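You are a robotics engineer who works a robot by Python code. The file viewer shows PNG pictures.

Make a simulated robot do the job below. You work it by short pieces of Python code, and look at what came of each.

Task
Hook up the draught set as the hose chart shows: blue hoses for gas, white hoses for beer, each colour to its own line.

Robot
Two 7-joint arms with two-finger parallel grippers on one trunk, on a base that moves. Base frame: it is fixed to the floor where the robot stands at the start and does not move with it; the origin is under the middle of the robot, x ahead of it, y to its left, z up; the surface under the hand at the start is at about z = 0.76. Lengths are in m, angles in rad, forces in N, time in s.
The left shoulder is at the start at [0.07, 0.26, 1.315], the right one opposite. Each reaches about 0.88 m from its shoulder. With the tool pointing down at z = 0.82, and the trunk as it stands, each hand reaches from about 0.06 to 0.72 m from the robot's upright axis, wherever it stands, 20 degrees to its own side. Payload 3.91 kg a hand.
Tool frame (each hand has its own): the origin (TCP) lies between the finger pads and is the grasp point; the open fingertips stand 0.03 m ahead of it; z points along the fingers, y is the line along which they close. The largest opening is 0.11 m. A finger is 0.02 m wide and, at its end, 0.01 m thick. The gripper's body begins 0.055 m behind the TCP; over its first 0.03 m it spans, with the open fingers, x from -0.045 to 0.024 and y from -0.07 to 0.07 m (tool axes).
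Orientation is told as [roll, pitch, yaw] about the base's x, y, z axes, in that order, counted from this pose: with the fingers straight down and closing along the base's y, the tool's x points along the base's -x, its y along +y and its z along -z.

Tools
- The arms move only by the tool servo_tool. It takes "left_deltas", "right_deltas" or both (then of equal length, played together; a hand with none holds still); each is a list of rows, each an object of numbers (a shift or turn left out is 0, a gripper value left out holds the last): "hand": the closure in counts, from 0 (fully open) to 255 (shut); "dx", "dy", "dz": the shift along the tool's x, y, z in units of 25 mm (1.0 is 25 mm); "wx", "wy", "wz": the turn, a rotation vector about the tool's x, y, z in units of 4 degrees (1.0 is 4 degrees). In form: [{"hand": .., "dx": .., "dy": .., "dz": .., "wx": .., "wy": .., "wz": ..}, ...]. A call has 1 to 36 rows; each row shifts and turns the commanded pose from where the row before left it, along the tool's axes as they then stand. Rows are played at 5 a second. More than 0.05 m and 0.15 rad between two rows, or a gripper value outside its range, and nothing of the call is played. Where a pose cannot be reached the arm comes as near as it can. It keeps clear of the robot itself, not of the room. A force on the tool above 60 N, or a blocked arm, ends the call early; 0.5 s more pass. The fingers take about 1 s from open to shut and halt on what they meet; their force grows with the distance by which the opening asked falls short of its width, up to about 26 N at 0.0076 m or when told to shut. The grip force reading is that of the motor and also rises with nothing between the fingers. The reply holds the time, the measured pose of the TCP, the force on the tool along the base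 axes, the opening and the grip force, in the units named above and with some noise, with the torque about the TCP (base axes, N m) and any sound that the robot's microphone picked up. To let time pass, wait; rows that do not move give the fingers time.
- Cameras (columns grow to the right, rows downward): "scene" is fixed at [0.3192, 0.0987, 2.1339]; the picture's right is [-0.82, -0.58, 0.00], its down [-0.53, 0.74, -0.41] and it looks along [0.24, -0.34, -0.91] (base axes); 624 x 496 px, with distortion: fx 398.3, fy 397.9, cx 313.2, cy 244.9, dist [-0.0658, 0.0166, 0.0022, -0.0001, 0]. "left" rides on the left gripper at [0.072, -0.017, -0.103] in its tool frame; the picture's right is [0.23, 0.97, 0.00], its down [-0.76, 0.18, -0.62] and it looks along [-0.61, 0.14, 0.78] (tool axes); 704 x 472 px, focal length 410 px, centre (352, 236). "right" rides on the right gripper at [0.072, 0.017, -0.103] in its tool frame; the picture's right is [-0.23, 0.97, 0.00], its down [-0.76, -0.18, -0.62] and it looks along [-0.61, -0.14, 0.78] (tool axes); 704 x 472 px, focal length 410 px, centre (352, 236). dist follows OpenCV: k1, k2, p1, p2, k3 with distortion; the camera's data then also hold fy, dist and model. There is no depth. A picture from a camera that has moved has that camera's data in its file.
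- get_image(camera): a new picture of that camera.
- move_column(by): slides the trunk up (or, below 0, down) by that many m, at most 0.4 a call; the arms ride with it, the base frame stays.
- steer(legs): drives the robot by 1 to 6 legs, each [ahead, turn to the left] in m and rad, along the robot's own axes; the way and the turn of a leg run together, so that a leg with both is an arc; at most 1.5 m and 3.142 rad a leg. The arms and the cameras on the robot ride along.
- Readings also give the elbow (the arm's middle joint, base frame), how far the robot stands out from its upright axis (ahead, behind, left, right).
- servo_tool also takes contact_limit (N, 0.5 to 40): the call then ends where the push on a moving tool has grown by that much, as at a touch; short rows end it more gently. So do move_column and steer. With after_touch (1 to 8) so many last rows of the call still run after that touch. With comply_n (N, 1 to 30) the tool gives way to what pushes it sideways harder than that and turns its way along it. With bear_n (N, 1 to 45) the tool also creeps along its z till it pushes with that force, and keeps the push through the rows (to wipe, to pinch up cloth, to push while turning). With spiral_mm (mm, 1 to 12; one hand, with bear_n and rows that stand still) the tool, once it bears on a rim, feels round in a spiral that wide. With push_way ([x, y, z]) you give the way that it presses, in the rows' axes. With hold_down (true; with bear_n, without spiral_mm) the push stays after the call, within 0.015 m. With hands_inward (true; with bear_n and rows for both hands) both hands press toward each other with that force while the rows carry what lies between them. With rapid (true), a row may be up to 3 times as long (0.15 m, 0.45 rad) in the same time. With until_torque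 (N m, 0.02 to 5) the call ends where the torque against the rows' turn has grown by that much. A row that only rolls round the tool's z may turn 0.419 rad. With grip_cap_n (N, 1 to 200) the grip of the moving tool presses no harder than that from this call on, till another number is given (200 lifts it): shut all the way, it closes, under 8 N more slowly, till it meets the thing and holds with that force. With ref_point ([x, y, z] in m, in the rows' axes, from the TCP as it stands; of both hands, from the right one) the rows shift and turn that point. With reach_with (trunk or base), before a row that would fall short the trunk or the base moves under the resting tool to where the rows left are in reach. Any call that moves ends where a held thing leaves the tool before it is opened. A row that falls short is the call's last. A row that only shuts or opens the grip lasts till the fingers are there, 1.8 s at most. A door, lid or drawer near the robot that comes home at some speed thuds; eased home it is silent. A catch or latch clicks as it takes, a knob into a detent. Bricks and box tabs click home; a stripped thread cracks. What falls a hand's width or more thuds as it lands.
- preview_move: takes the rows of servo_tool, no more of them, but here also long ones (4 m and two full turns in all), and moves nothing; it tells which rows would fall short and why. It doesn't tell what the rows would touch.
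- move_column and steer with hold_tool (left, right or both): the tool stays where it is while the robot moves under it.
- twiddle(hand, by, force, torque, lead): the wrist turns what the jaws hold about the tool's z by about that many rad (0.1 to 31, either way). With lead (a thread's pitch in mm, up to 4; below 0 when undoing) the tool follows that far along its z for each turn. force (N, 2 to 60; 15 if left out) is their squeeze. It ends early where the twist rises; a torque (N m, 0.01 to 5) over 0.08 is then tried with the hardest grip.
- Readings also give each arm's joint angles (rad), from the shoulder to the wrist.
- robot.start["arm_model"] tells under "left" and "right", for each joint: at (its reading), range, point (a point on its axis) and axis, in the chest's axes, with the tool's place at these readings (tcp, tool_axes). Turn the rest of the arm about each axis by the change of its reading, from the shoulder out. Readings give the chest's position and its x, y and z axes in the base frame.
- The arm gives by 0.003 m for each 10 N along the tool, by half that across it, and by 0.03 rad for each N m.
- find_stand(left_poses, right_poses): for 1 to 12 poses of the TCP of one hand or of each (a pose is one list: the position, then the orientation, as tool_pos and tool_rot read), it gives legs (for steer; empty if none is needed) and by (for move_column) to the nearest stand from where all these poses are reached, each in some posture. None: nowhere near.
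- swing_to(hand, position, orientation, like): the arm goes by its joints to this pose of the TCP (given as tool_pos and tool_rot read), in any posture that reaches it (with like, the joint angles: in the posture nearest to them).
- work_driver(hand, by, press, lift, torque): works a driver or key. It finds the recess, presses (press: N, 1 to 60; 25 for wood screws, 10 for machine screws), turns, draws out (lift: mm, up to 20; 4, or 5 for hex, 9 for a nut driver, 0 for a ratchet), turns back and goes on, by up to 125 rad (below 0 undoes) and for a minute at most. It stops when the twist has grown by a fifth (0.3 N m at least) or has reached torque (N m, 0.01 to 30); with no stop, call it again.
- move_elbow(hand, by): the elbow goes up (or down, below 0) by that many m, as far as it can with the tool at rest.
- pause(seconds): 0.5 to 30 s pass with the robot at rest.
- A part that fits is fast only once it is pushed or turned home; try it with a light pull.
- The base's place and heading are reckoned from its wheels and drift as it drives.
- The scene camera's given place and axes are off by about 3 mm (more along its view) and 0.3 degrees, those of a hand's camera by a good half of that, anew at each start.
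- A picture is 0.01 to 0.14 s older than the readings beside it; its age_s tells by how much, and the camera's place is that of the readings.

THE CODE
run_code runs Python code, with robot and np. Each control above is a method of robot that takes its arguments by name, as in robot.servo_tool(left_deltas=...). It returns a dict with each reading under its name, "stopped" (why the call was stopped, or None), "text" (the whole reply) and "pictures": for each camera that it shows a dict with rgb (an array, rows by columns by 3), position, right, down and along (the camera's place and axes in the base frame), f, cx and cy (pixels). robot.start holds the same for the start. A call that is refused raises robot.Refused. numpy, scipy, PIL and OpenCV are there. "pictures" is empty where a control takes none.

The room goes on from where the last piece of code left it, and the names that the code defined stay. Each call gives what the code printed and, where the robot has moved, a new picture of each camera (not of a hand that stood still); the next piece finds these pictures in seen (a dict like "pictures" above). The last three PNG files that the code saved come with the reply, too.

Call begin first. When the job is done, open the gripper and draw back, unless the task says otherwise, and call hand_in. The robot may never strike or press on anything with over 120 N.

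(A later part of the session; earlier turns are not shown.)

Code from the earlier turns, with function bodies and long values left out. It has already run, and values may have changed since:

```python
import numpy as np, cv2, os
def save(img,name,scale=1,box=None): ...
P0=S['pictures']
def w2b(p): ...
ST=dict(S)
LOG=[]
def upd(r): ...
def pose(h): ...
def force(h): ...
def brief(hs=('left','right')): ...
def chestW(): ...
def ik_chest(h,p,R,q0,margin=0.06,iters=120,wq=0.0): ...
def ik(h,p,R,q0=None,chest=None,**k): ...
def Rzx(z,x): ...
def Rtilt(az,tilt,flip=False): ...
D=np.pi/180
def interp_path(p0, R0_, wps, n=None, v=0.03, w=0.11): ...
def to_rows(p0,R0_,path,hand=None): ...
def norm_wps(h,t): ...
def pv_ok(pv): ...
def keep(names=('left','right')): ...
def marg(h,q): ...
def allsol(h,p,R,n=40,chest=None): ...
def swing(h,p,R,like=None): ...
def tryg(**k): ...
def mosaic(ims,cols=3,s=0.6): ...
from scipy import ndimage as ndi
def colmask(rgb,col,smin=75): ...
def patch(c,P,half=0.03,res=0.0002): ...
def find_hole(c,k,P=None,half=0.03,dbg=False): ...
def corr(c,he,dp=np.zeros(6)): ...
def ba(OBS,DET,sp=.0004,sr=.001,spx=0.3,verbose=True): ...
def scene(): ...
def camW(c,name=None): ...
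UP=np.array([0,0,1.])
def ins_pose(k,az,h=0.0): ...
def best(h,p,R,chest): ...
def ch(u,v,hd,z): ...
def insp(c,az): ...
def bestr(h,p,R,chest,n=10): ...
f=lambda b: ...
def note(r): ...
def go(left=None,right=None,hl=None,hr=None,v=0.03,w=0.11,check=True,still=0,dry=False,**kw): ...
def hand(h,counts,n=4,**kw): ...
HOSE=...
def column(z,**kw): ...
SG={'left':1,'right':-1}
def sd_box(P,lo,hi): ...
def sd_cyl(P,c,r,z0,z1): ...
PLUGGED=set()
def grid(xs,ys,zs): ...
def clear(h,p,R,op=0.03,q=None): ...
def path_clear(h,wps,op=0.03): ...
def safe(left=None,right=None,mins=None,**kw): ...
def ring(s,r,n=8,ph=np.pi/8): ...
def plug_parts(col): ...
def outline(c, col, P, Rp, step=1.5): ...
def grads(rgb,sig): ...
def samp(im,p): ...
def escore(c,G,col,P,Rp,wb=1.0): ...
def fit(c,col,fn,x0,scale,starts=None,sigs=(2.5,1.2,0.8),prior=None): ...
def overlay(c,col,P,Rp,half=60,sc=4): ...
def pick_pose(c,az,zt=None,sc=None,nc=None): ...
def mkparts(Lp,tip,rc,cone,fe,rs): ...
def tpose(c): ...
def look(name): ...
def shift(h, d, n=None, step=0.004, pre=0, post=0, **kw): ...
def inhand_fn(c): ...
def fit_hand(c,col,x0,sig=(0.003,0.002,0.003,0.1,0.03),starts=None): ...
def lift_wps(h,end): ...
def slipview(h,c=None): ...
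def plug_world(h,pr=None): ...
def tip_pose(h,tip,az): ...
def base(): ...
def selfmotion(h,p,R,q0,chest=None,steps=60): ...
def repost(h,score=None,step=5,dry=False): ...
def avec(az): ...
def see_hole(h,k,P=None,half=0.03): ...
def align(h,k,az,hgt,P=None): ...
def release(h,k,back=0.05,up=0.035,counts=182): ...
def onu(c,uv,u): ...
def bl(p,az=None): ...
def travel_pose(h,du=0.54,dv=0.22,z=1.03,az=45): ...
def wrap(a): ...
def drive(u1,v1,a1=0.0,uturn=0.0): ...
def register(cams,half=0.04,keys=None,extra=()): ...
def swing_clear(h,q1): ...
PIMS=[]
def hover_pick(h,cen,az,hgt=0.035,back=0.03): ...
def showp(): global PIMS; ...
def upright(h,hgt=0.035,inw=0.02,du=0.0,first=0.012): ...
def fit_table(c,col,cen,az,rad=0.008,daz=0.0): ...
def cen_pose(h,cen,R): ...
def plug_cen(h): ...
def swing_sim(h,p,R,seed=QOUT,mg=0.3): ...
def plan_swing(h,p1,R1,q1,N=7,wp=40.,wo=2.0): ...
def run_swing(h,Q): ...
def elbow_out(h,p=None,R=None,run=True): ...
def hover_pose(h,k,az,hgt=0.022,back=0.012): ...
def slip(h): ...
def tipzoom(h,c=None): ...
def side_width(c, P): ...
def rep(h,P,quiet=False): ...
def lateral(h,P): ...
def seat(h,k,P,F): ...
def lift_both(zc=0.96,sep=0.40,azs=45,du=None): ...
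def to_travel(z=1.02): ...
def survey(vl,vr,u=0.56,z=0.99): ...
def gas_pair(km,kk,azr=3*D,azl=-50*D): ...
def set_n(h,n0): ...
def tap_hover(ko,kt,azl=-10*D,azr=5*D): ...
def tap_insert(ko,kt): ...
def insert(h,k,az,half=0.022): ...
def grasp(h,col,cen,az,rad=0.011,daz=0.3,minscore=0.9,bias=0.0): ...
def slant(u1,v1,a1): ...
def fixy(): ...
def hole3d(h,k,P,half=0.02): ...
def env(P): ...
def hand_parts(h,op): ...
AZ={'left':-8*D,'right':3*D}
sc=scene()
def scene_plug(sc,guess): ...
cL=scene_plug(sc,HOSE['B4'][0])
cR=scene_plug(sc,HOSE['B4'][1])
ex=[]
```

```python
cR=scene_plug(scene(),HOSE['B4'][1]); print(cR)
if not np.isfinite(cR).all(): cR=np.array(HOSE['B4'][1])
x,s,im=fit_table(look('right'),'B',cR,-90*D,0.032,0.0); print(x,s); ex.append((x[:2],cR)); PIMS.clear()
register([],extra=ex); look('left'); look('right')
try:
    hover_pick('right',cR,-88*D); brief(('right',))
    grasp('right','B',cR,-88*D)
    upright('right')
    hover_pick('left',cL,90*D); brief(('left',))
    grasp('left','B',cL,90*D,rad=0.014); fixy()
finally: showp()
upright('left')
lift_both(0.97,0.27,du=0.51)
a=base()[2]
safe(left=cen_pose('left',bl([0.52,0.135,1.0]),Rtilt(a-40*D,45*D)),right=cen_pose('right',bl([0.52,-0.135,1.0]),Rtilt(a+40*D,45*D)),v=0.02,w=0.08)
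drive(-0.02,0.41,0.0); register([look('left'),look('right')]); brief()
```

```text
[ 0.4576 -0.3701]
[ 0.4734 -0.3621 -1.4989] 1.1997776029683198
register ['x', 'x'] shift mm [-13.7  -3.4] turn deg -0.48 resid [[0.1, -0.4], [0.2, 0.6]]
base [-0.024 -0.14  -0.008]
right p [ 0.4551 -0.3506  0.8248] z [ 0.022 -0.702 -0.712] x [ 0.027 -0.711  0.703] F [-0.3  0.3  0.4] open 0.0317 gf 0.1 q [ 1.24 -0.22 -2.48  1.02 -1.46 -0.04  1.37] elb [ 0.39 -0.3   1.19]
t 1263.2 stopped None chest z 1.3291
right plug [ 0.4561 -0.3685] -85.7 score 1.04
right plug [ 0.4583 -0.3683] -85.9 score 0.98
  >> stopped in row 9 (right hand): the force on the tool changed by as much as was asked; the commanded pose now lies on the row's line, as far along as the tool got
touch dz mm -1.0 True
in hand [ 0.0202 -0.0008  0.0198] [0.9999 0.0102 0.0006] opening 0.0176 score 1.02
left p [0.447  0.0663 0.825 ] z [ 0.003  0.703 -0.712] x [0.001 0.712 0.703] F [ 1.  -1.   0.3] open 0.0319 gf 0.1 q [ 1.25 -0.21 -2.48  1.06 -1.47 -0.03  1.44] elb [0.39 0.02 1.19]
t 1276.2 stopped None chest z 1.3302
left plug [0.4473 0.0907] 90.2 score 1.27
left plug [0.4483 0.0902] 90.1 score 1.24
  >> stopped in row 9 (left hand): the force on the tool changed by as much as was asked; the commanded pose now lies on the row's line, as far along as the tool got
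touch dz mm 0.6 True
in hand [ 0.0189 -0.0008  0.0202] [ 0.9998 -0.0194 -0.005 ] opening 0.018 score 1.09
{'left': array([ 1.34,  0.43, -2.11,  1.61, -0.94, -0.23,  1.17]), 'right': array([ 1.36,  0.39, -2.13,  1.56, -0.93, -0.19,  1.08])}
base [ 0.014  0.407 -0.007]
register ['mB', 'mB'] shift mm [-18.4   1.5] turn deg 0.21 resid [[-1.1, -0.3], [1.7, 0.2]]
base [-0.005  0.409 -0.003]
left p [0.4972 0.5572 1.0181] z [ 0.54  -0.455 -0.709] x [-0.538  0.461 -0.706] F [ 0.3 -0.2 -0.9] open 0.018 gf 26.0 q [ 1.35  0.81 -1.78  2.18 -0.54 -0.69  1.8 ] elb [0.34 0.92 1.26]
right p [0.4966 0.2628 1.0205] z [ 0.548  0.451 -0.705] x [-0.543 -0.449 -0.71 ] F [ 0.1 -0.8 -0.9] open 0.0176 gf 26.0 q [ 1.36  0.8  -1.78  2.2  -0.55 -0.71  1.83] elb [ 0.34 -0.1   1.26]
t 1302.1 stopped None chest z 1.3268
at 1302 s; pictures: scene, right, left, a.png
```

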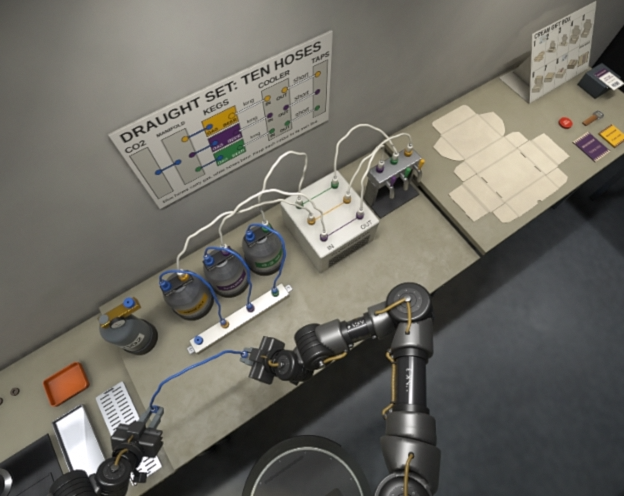

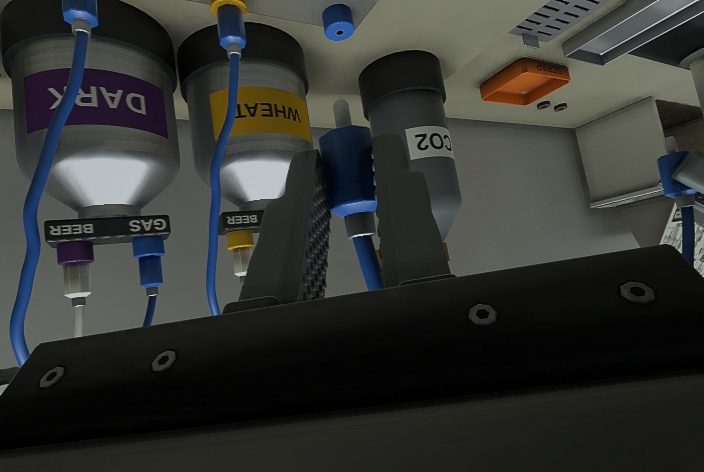

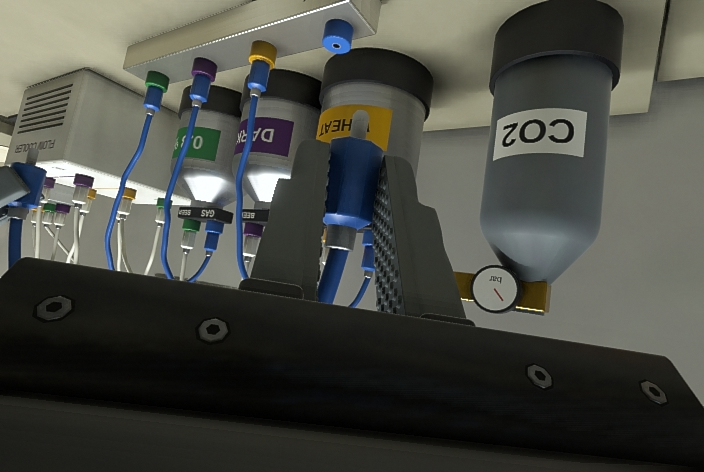

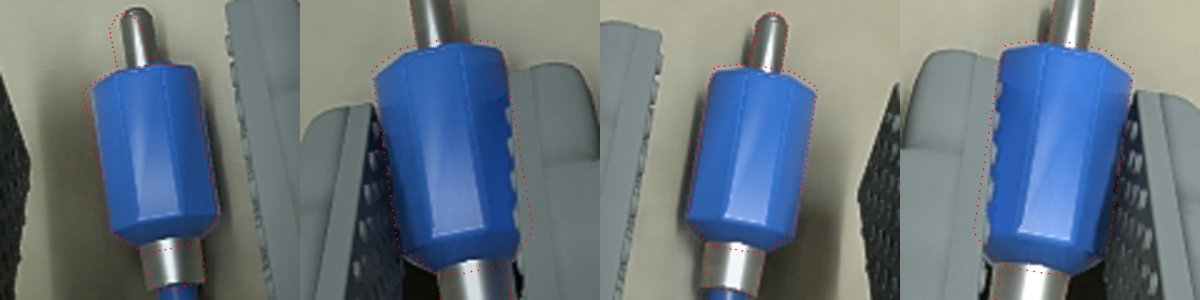

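```python
safe(left=cen_pose('left',bl([0.55,0.16,1.07]),Rtilt(-45*D,45*D)),right=cen_pose('right',bl([0.51,-0.07,0.99]),Rtilt(28*D,45*D)),v=0.02,w=0.08)
drive(0.045,base()[1],-2*D); column(1.30,hold_tool='both')
AZ={'left':-52*D,'right':2*D}
safe(left=[cen_pose('left',[0.68,0.55,1.12],Rtilt(AZ['left'],45*D)),cen_pose('left',[0.77,0.52,1.125],Rtilt(AZ['left'],45*D)),hover_pose('left','co2',AZ['left'])],right=cen_pose('right',[0.615,0.36,0.99],Rtilt(20*D,45*D)),v=0.015,w=0.08,still=3,contact_limit=7.0)
slip('left'); slip('right'); showp(); brief()
```

```text
base [ 0.044  0.409 -0.033]
left p [0.7867 0.51   1.1177] z [ 0.434 -0.557 -0.708] x [-0.439  0.555 -0.706] F [-0.4 -0.3 -0.7] open 0.018 gf 25.7 q [ 1.63  0.46 -1.68  1.23 -0.73  0.13  1.55] elb [0.48 0.8  1.32]
right p [0.5984 0.3524 1.0091] z [ 0.668  0.239 -0.705] x [-0.663 -0.239 -0.709] F [-0.8  0.9 -0.7] open 0.0176 gf 26.0 q [ 1.49  0.29 -1.79  1.95 -1.04 -0.9   2.66] elb [0.47 0.05 1.26]
t 1317.3 stopped None chest z 1.3002
at 1317 s; pictures: scene, right, left, a.png
```

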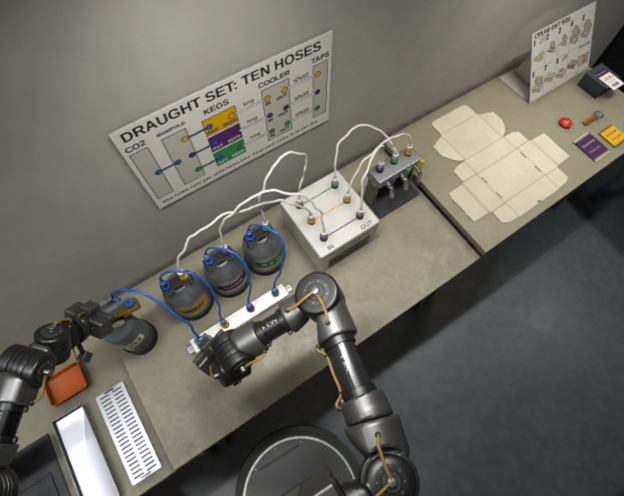

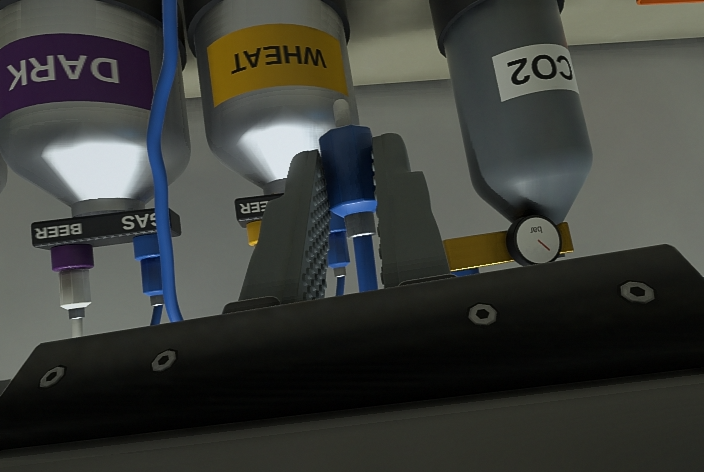

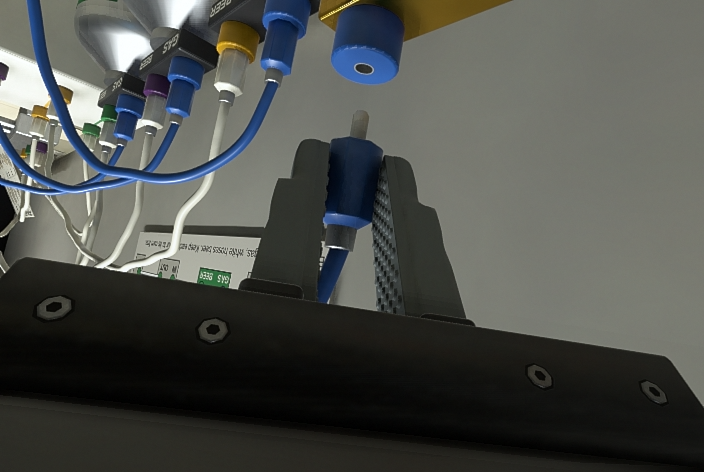

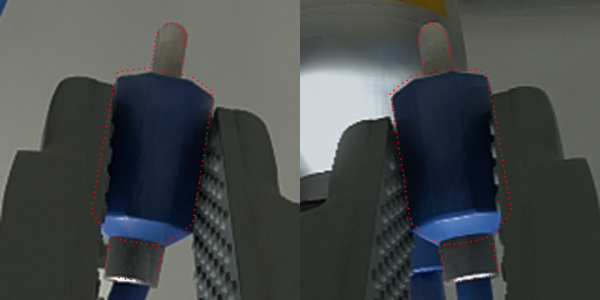

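```python
def seat(h,k,P,F):
    snap=False; log=[]
    for i in range(14):
        lat=np.clip(F[:2]*0.00012,-0.0006,0.0006)
        r=shift(h,np.r_[lat,-0.003 if F[2]<9 else -0.002],n=2,post=2); snap|='snap' in r['text']
        d,F=rep(h,P,True); snap|='snap' in ST['text']; log.append((round(float(d[2])*1000,1),round(float(F[2]),1)))
        if snap or F[2]>(19 if d[2]<-0.005 else 12) or d[2]<-0.0165 or np.linalg.norm(d[:2])>0.005: break
    print('   push (mm,N)',log)
    if not snap: print('NO SNAP'); return False
    d0=d; log=[]
    for i in range(10):
        shift(h,UP*(0.004 if F[2]>5 else 0.002),n=2,post=1); d,F=rep(h,P,True); log.append((round(float(d[2])*1000,1),round(float(F[2]),1)))
        if F[2]<-3.5 or d[2]-d0[2]>0.003: break
    ok=F[2]<-3.5 and d[2]-d0[2]<0.003
    print('   pull',log,'HOLDS' if ok else 'PULLED OUT?',k)
    if ok: shift(h,UP*F[2]*0.0004,n=1,post=1)
    return ok
try:
    ok,P=insert('left','co2',AZ['left'])
    if ok:
        release('left','co2',back=0.07,up=0.04)
        safe(right=[cen_pose('right',[0.645,0.385,0.91],Rtilt(8*D,45*D)),hover_pose('right','mB',AZ['right'])],v=0.012,w=0.08,still=3,contact_limit=7.0)
        slip('right')
finally: showp()
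brief()
```

```text
co2 size [ 1.3 -1.4 -4.2] z [-2.3  2.4 -1.2] q 0.98 off 0.05 tip-hole [-4.6  7.3 21.5]
co2 size [ 1.2 -0.2 -4.4] z [-3.2  4.3 -1.2] q 0.99 off 0.02 tip-hole [ 1.9 -0.4  7.8]
co2 size [ 1.5 -1.3 -3.7] z [-2.   2.2 -1.2] q 0.99 off 0.02 tip-hole [-3.6  3.6 10.9]
co2 size [ 1.5 -1.1 -3.8] z [-2.2  2.6 -1.2] q 0.99 off -0.04 tip-hole [-1.2 -0.4  7.3]
co2 size [ 0.7 -1.2 -3.5] z [-2.5  2.  -1.2] q 0.99 off 0.01 tip-hole [ 0.8 -0.1  8.1]
  >> stopped in row 11 (left hand): the force on the tool changed by as much as was asked; the commanded pose now lies on the row's line, as far along as the tool got
   d [ 1.   0.5 -5. ] F [-1.   0.5  0.8]
   socket-tip [ 0.5 -0.1  0. ] r 14.00 q 0.99
  >> heard: snap
   push (mm,N) [(-4.9, 4.8), (-8.6, 4.3), (-8.0, 7.4), (-8.8, 10.8), (-9.3, 12.6), (-13.9, 10.0)]
   pull [(-14.4, 4.2), (-12.8, 2.1), (-14.4, -0.8), (-13.2, -6.3)] HOLDS co2
left p [0.7517 0.5557 1.122 ] z [ 0.436 -0.557 -0.707] x [-0.435  0.558 -0.707] F [-0.1 -0.7 -0.1] open 0.0319 gf 0.1 q [ 1.61  0.63 -1.62  1.44 -0.77  0.07  1.55] elb [0.45 0.85 1.31]
right p [0.6436 0.3934 0.882 ] z [ 0.707  0.03  -0.707] x [-0.706 -0.023 -0.708] F [-0.6 -0.4 -0.1] open 0.0176 gf 26.2 q [ 1.2   0.07 -1.79  1.41 -0.83 -1.04  2.54] elb [0.45 0.14 1.16]
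t 1352.1 stopped None chest z 1.301
at 1352 s; pictures: scene, right, left, a.png
```

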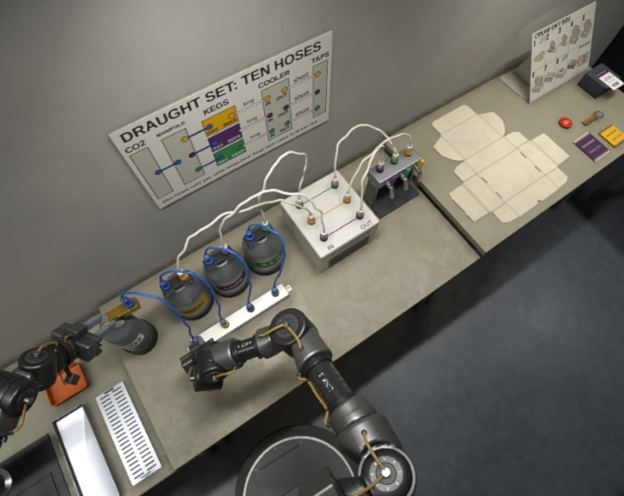

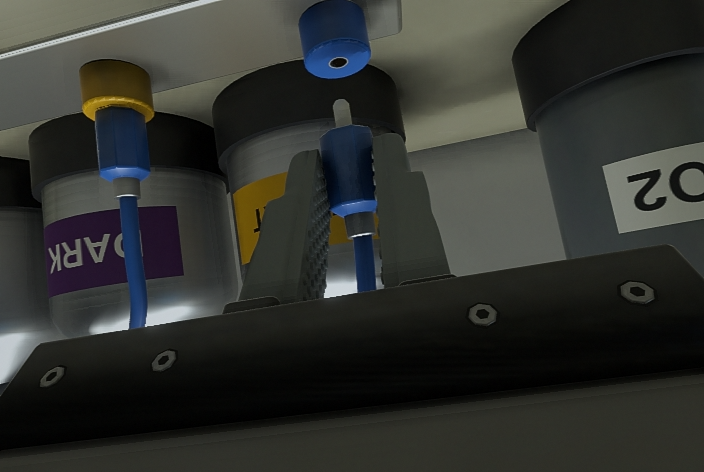

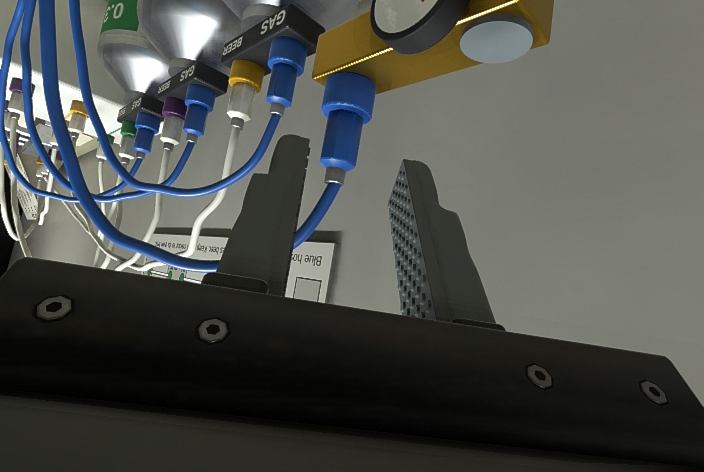

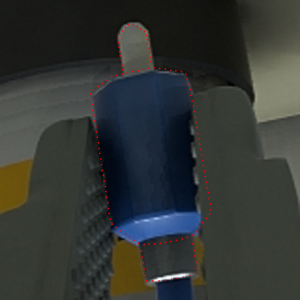

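```python
try:
    ok,P=insert('right','mB',AZ['right'])
    if ok: release('right','mB',back=0.07,up=0.03)
finally: showp()
print(len(PLUGGED),sorted(PLUGGED))
```

```text
mB size [ 2.5  0.8 -3.2] z [ 0.7  0.9 -2.2] q 0.95 off -0.02 tip-hole [-15.8  -1.   24.1]
rejected [2.  1.6 0. ] 0.002402747373394807 1.0
rejected [4.3 1.1 0. ] 0.002432203178708427 1.0
  >> stopped in row 9 (right hand): the force on the tool changed by as much as was asked; the commanded pose now lies on the row's line, as far along as the tool got
   d [-0.  -0.2 -2.2] F [-0.5 -0.1 -0.7]
   d [-1.  -2.  -3.1] F [-0.6 -0.3  4.7]
   d [-0.4 -1.2 -6.1] F [-0.4 -0.3  5.3]
   socket-tip [0.4 0.2 0. ] r 14.01 q 0.79
  >> heard: snap
   push (mm,N) [(-7.9, 9.1), (-7.5, 11.4), (-10.3, 9.0), (-11.6, 9.9)]
   pull [(-13.0, 2.5), (-12.4, -3.6)] HOLDS mB
20 ['co2', 'iG', 'iP', 'iY', 'kGb', 'kGg', 'kPb', 'kPg', 'kYb', 'kYg', 'mB', 'mG', 'mP', 'mY', 'oG', 'oP', 'oY', 'tG', 'tP', 'tY']
at 1374 s; pictures: scene, right
```

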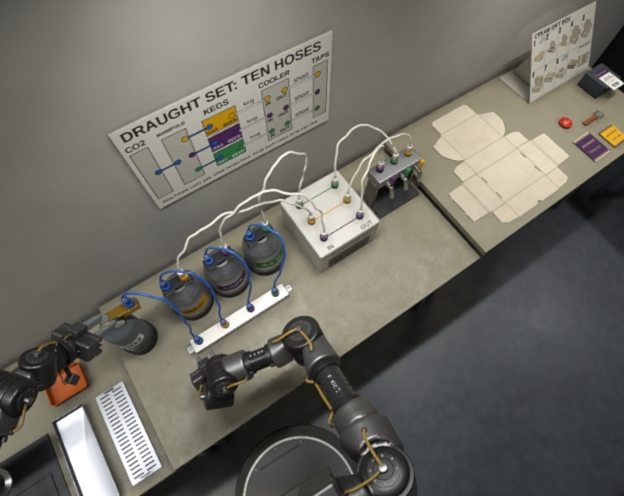

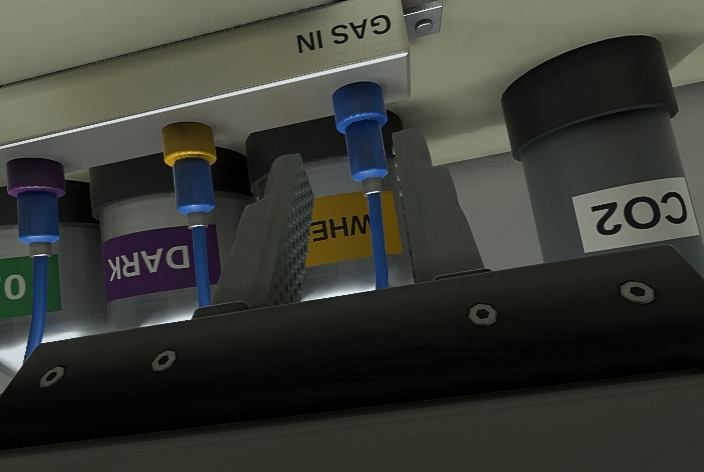

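```python
safe(left=[([0.68,0.62,1.13],Rtilt(-50*D,45*D)),([0.56,0.56,1.05],Rtilt(-35*D,45*D))],right=[([0.54,0.36,0.90],Rtilt(5*D,45*D)),([0.54,0.22,1.0],Rtilt(5*D,42*D))],hl=None,still=1)
note(upd(robot.servo_tool(left_deltas=[{'hand':0}]*6,right_deltas=[{'hand':0}]*6)))
V=[look('left'),look('right')]
safe(right=([0.54,0.05,1.01],Rtilt(-12*D,42*D)),still=2); V.append(look('right'))
safe(right=([0.56,-0.16,1.02],Rtilt(-25*D,45*D)),still=2); V.append(look('right'))
save(mosaic([c['rgb'][:360][::-1,::-1] for c in V],2,1.1),'a.png')
from collections import Counter
print(Counter(l for t in LOG if t for l in t.split('\n') if 'heard' in l))
brief()
```

```text
Counter({'heard: snap': 20})
left p [0.5588 0.559  1.0518] z [ 0.582 -0.404 -0.706] x [-0.58   0.403 -0.708] F [0.6 1.  0. ] open 0.1097 gf 0.0 q [ 1.47  0.82 -1.67  2.28 -0.85 -0.71  2.17] elb [0.41 0.91 1.27]
right p [ 0.5578 -0.1599  1.0203] z [ 0.642 -0.295 -0.708] x [-0.644  0.294 -0.706] F [1.4 0.7 0.2] open 0.1095 gf 0.1 q [ 0.46  0.04  0.72  1.96  0.18 -1.59 -0.56] elb [0.29 0.1  0.97]
t 1385.2 stopped None chest z 1.3007
at 1385 s; pictures: scene, right, left, a.png
```

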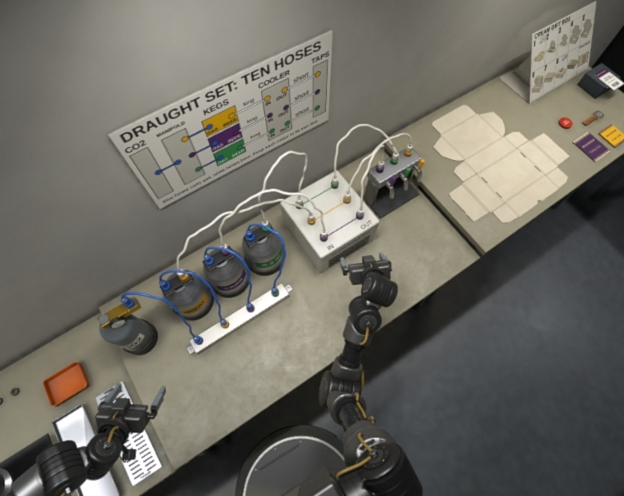

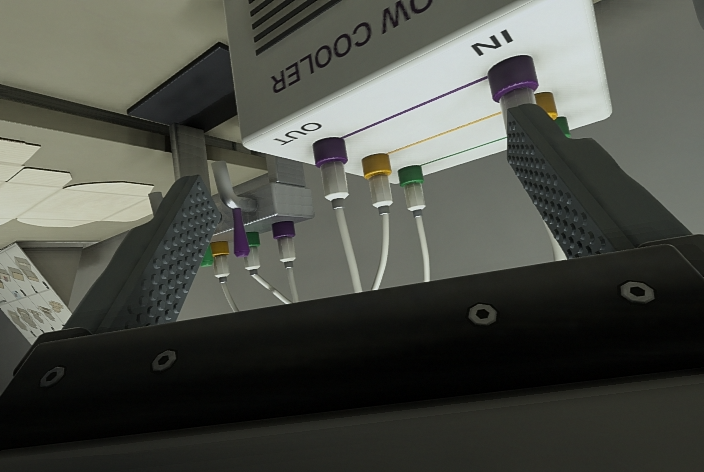

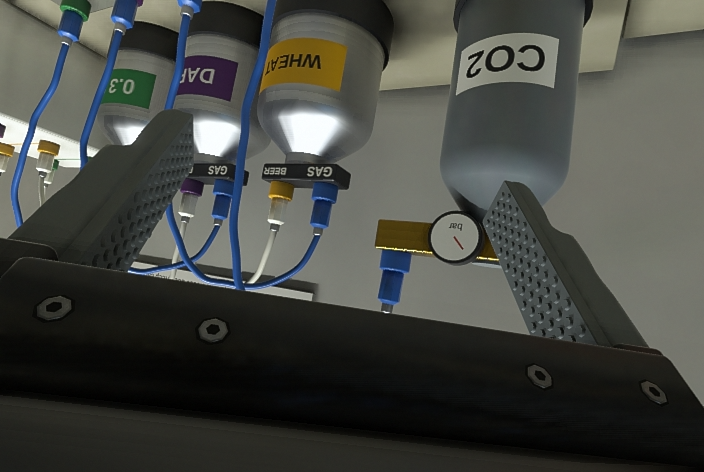

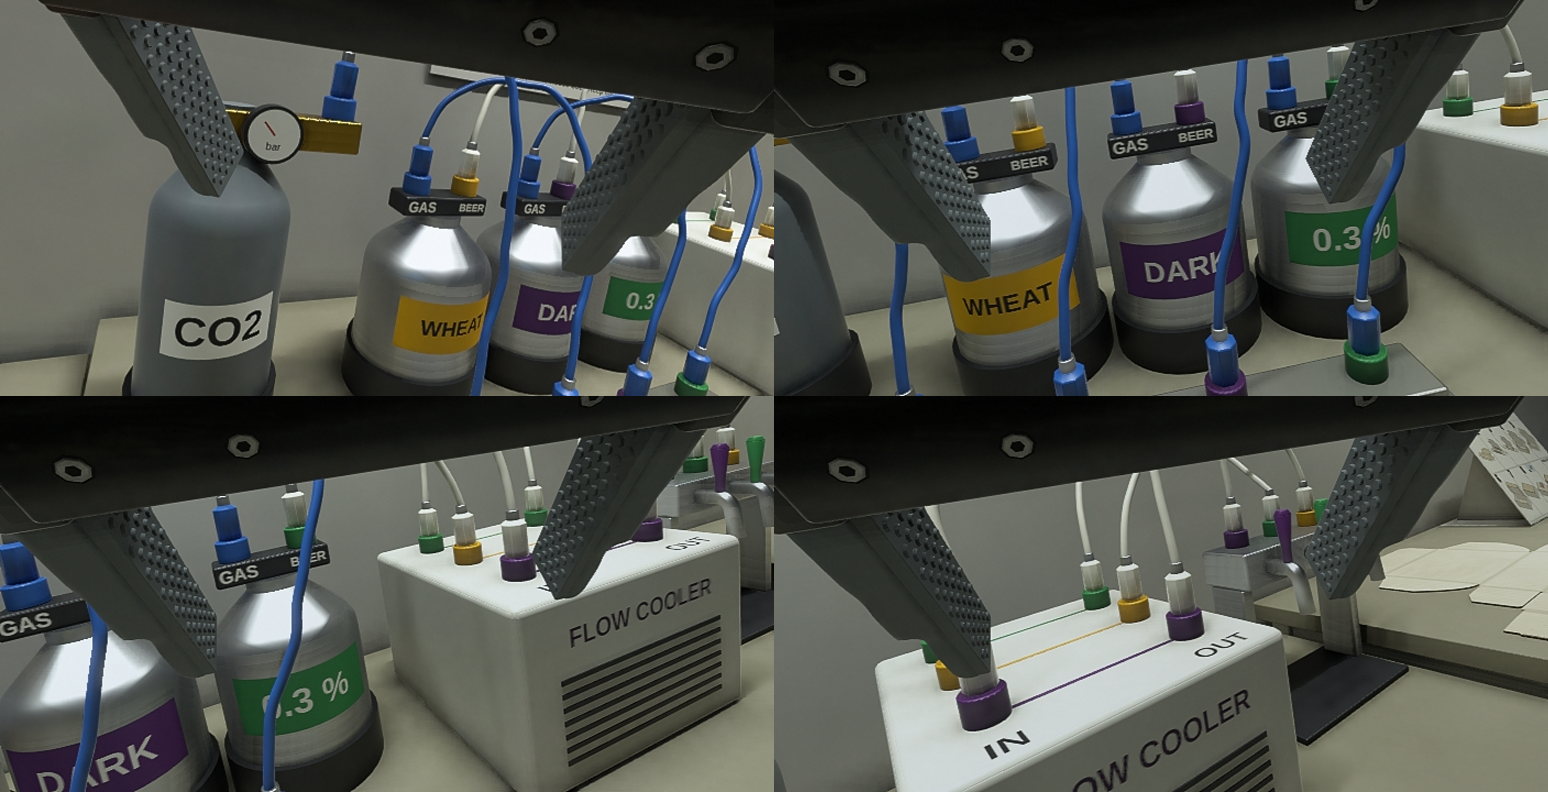

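```python
safe(right=([0.54,0.08,1.02],Rtilt(-5*D,45*D)))
note(upd(robot.steer(legs=[[-0.2,0]]))); upd(robot.pause(seconds=3.0))
now=scene()['rgb']; st=P0['scene']['rgb']
save(now,'a.png',3,(85,105,465,400))
df=np.abs(cv2.GaussianBlur(now,(0,0),0.8).astype(int)-cv2.GaussianBlur(st,(0,0),0.8).astype(int)).max(2)
save(np.clip(df*4,0,255).astype(np.uint8),'b.png',1.5)
brief()
```

```text
left p [0.3603 0.5652 1.053 ] z [ 0.582 -0.406 -0.705] x [-0.579  0.401 -0.71 ] F [ 0.8  0.7 -0.4] open 0.1097 gf 0.0 q [ 1.48  0.82 -1.67  2.29 -0.86 -0.71  2.17] elb [0.21 0.92 1.27]
right p [0.3435 0.085  1.0172] z [ 0.706 -0.061 -0.705] x [-0.702  0.065 -0.709] F [-0.5 -0.1 -1.3] open 0.1095 gf 0.1 q [ 0.19 -0.16  0.29  2.31 -0.04 -1.68 -0.24] elb [0.01 0.2  0.94]
t 1392.9 stopped None chest z 1.3014
at 1393 s; pictures: scene, right, left, a.png, b.png
```

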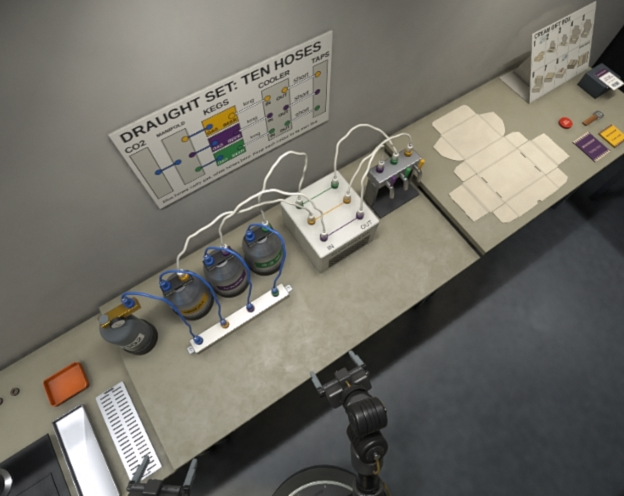

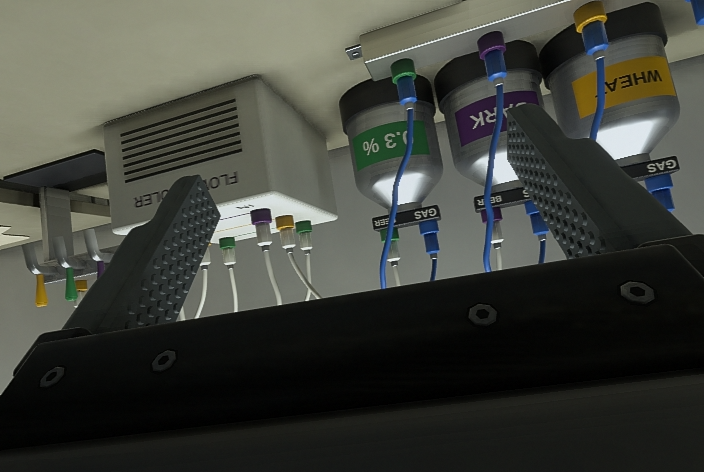

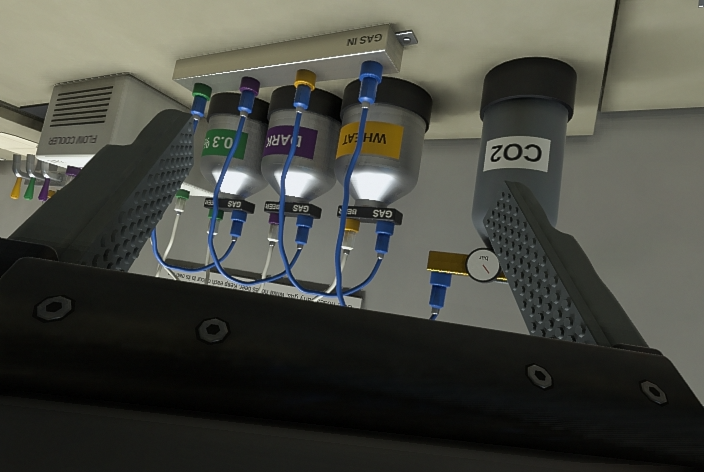

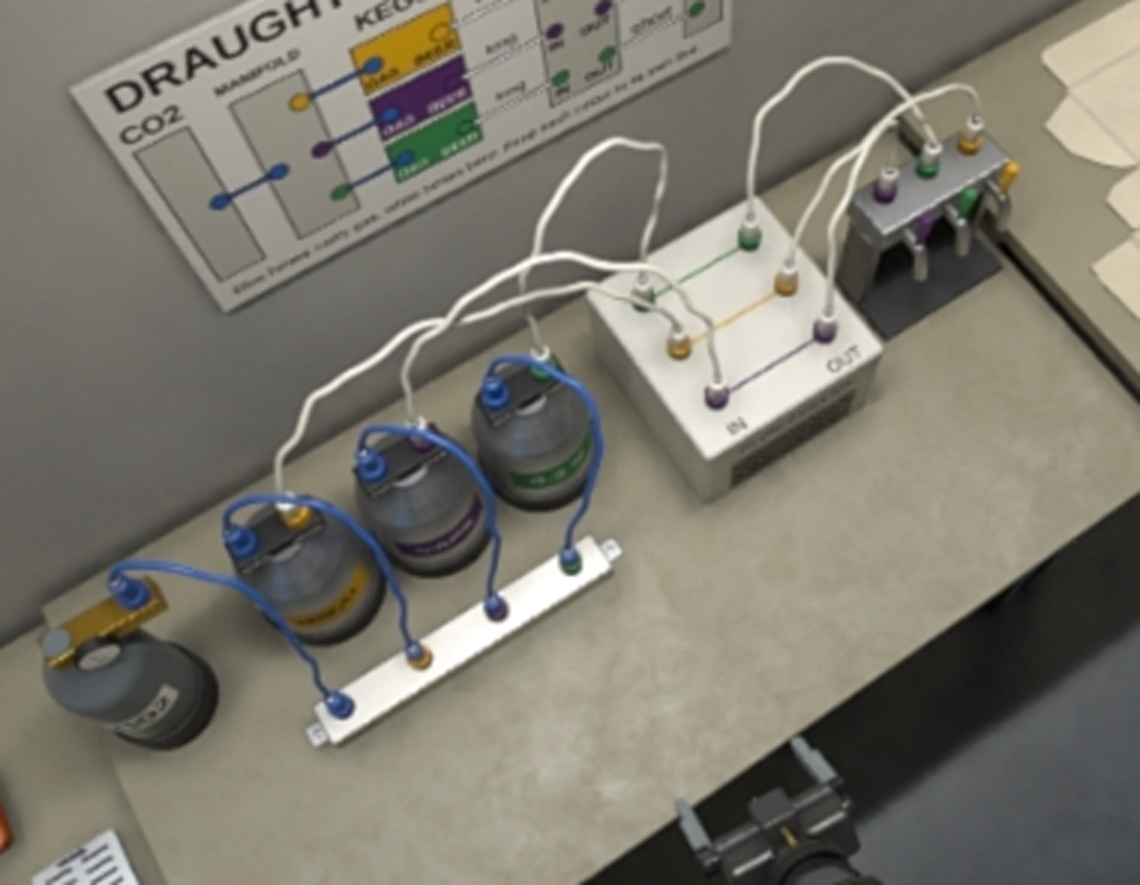

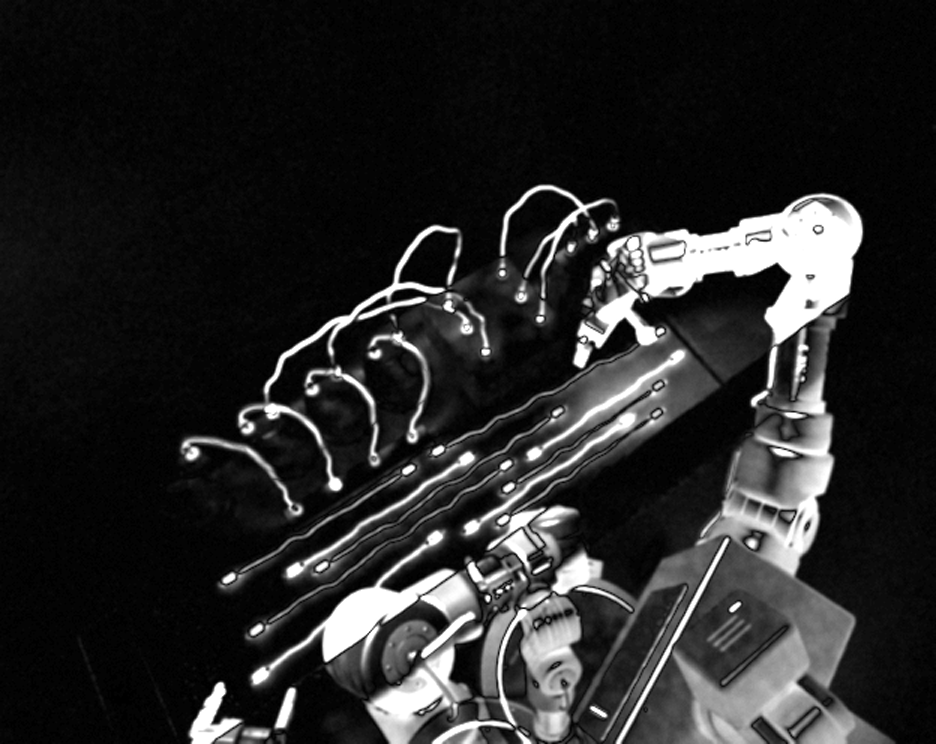

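Request:
hand_in()

```text
Handed in.
```

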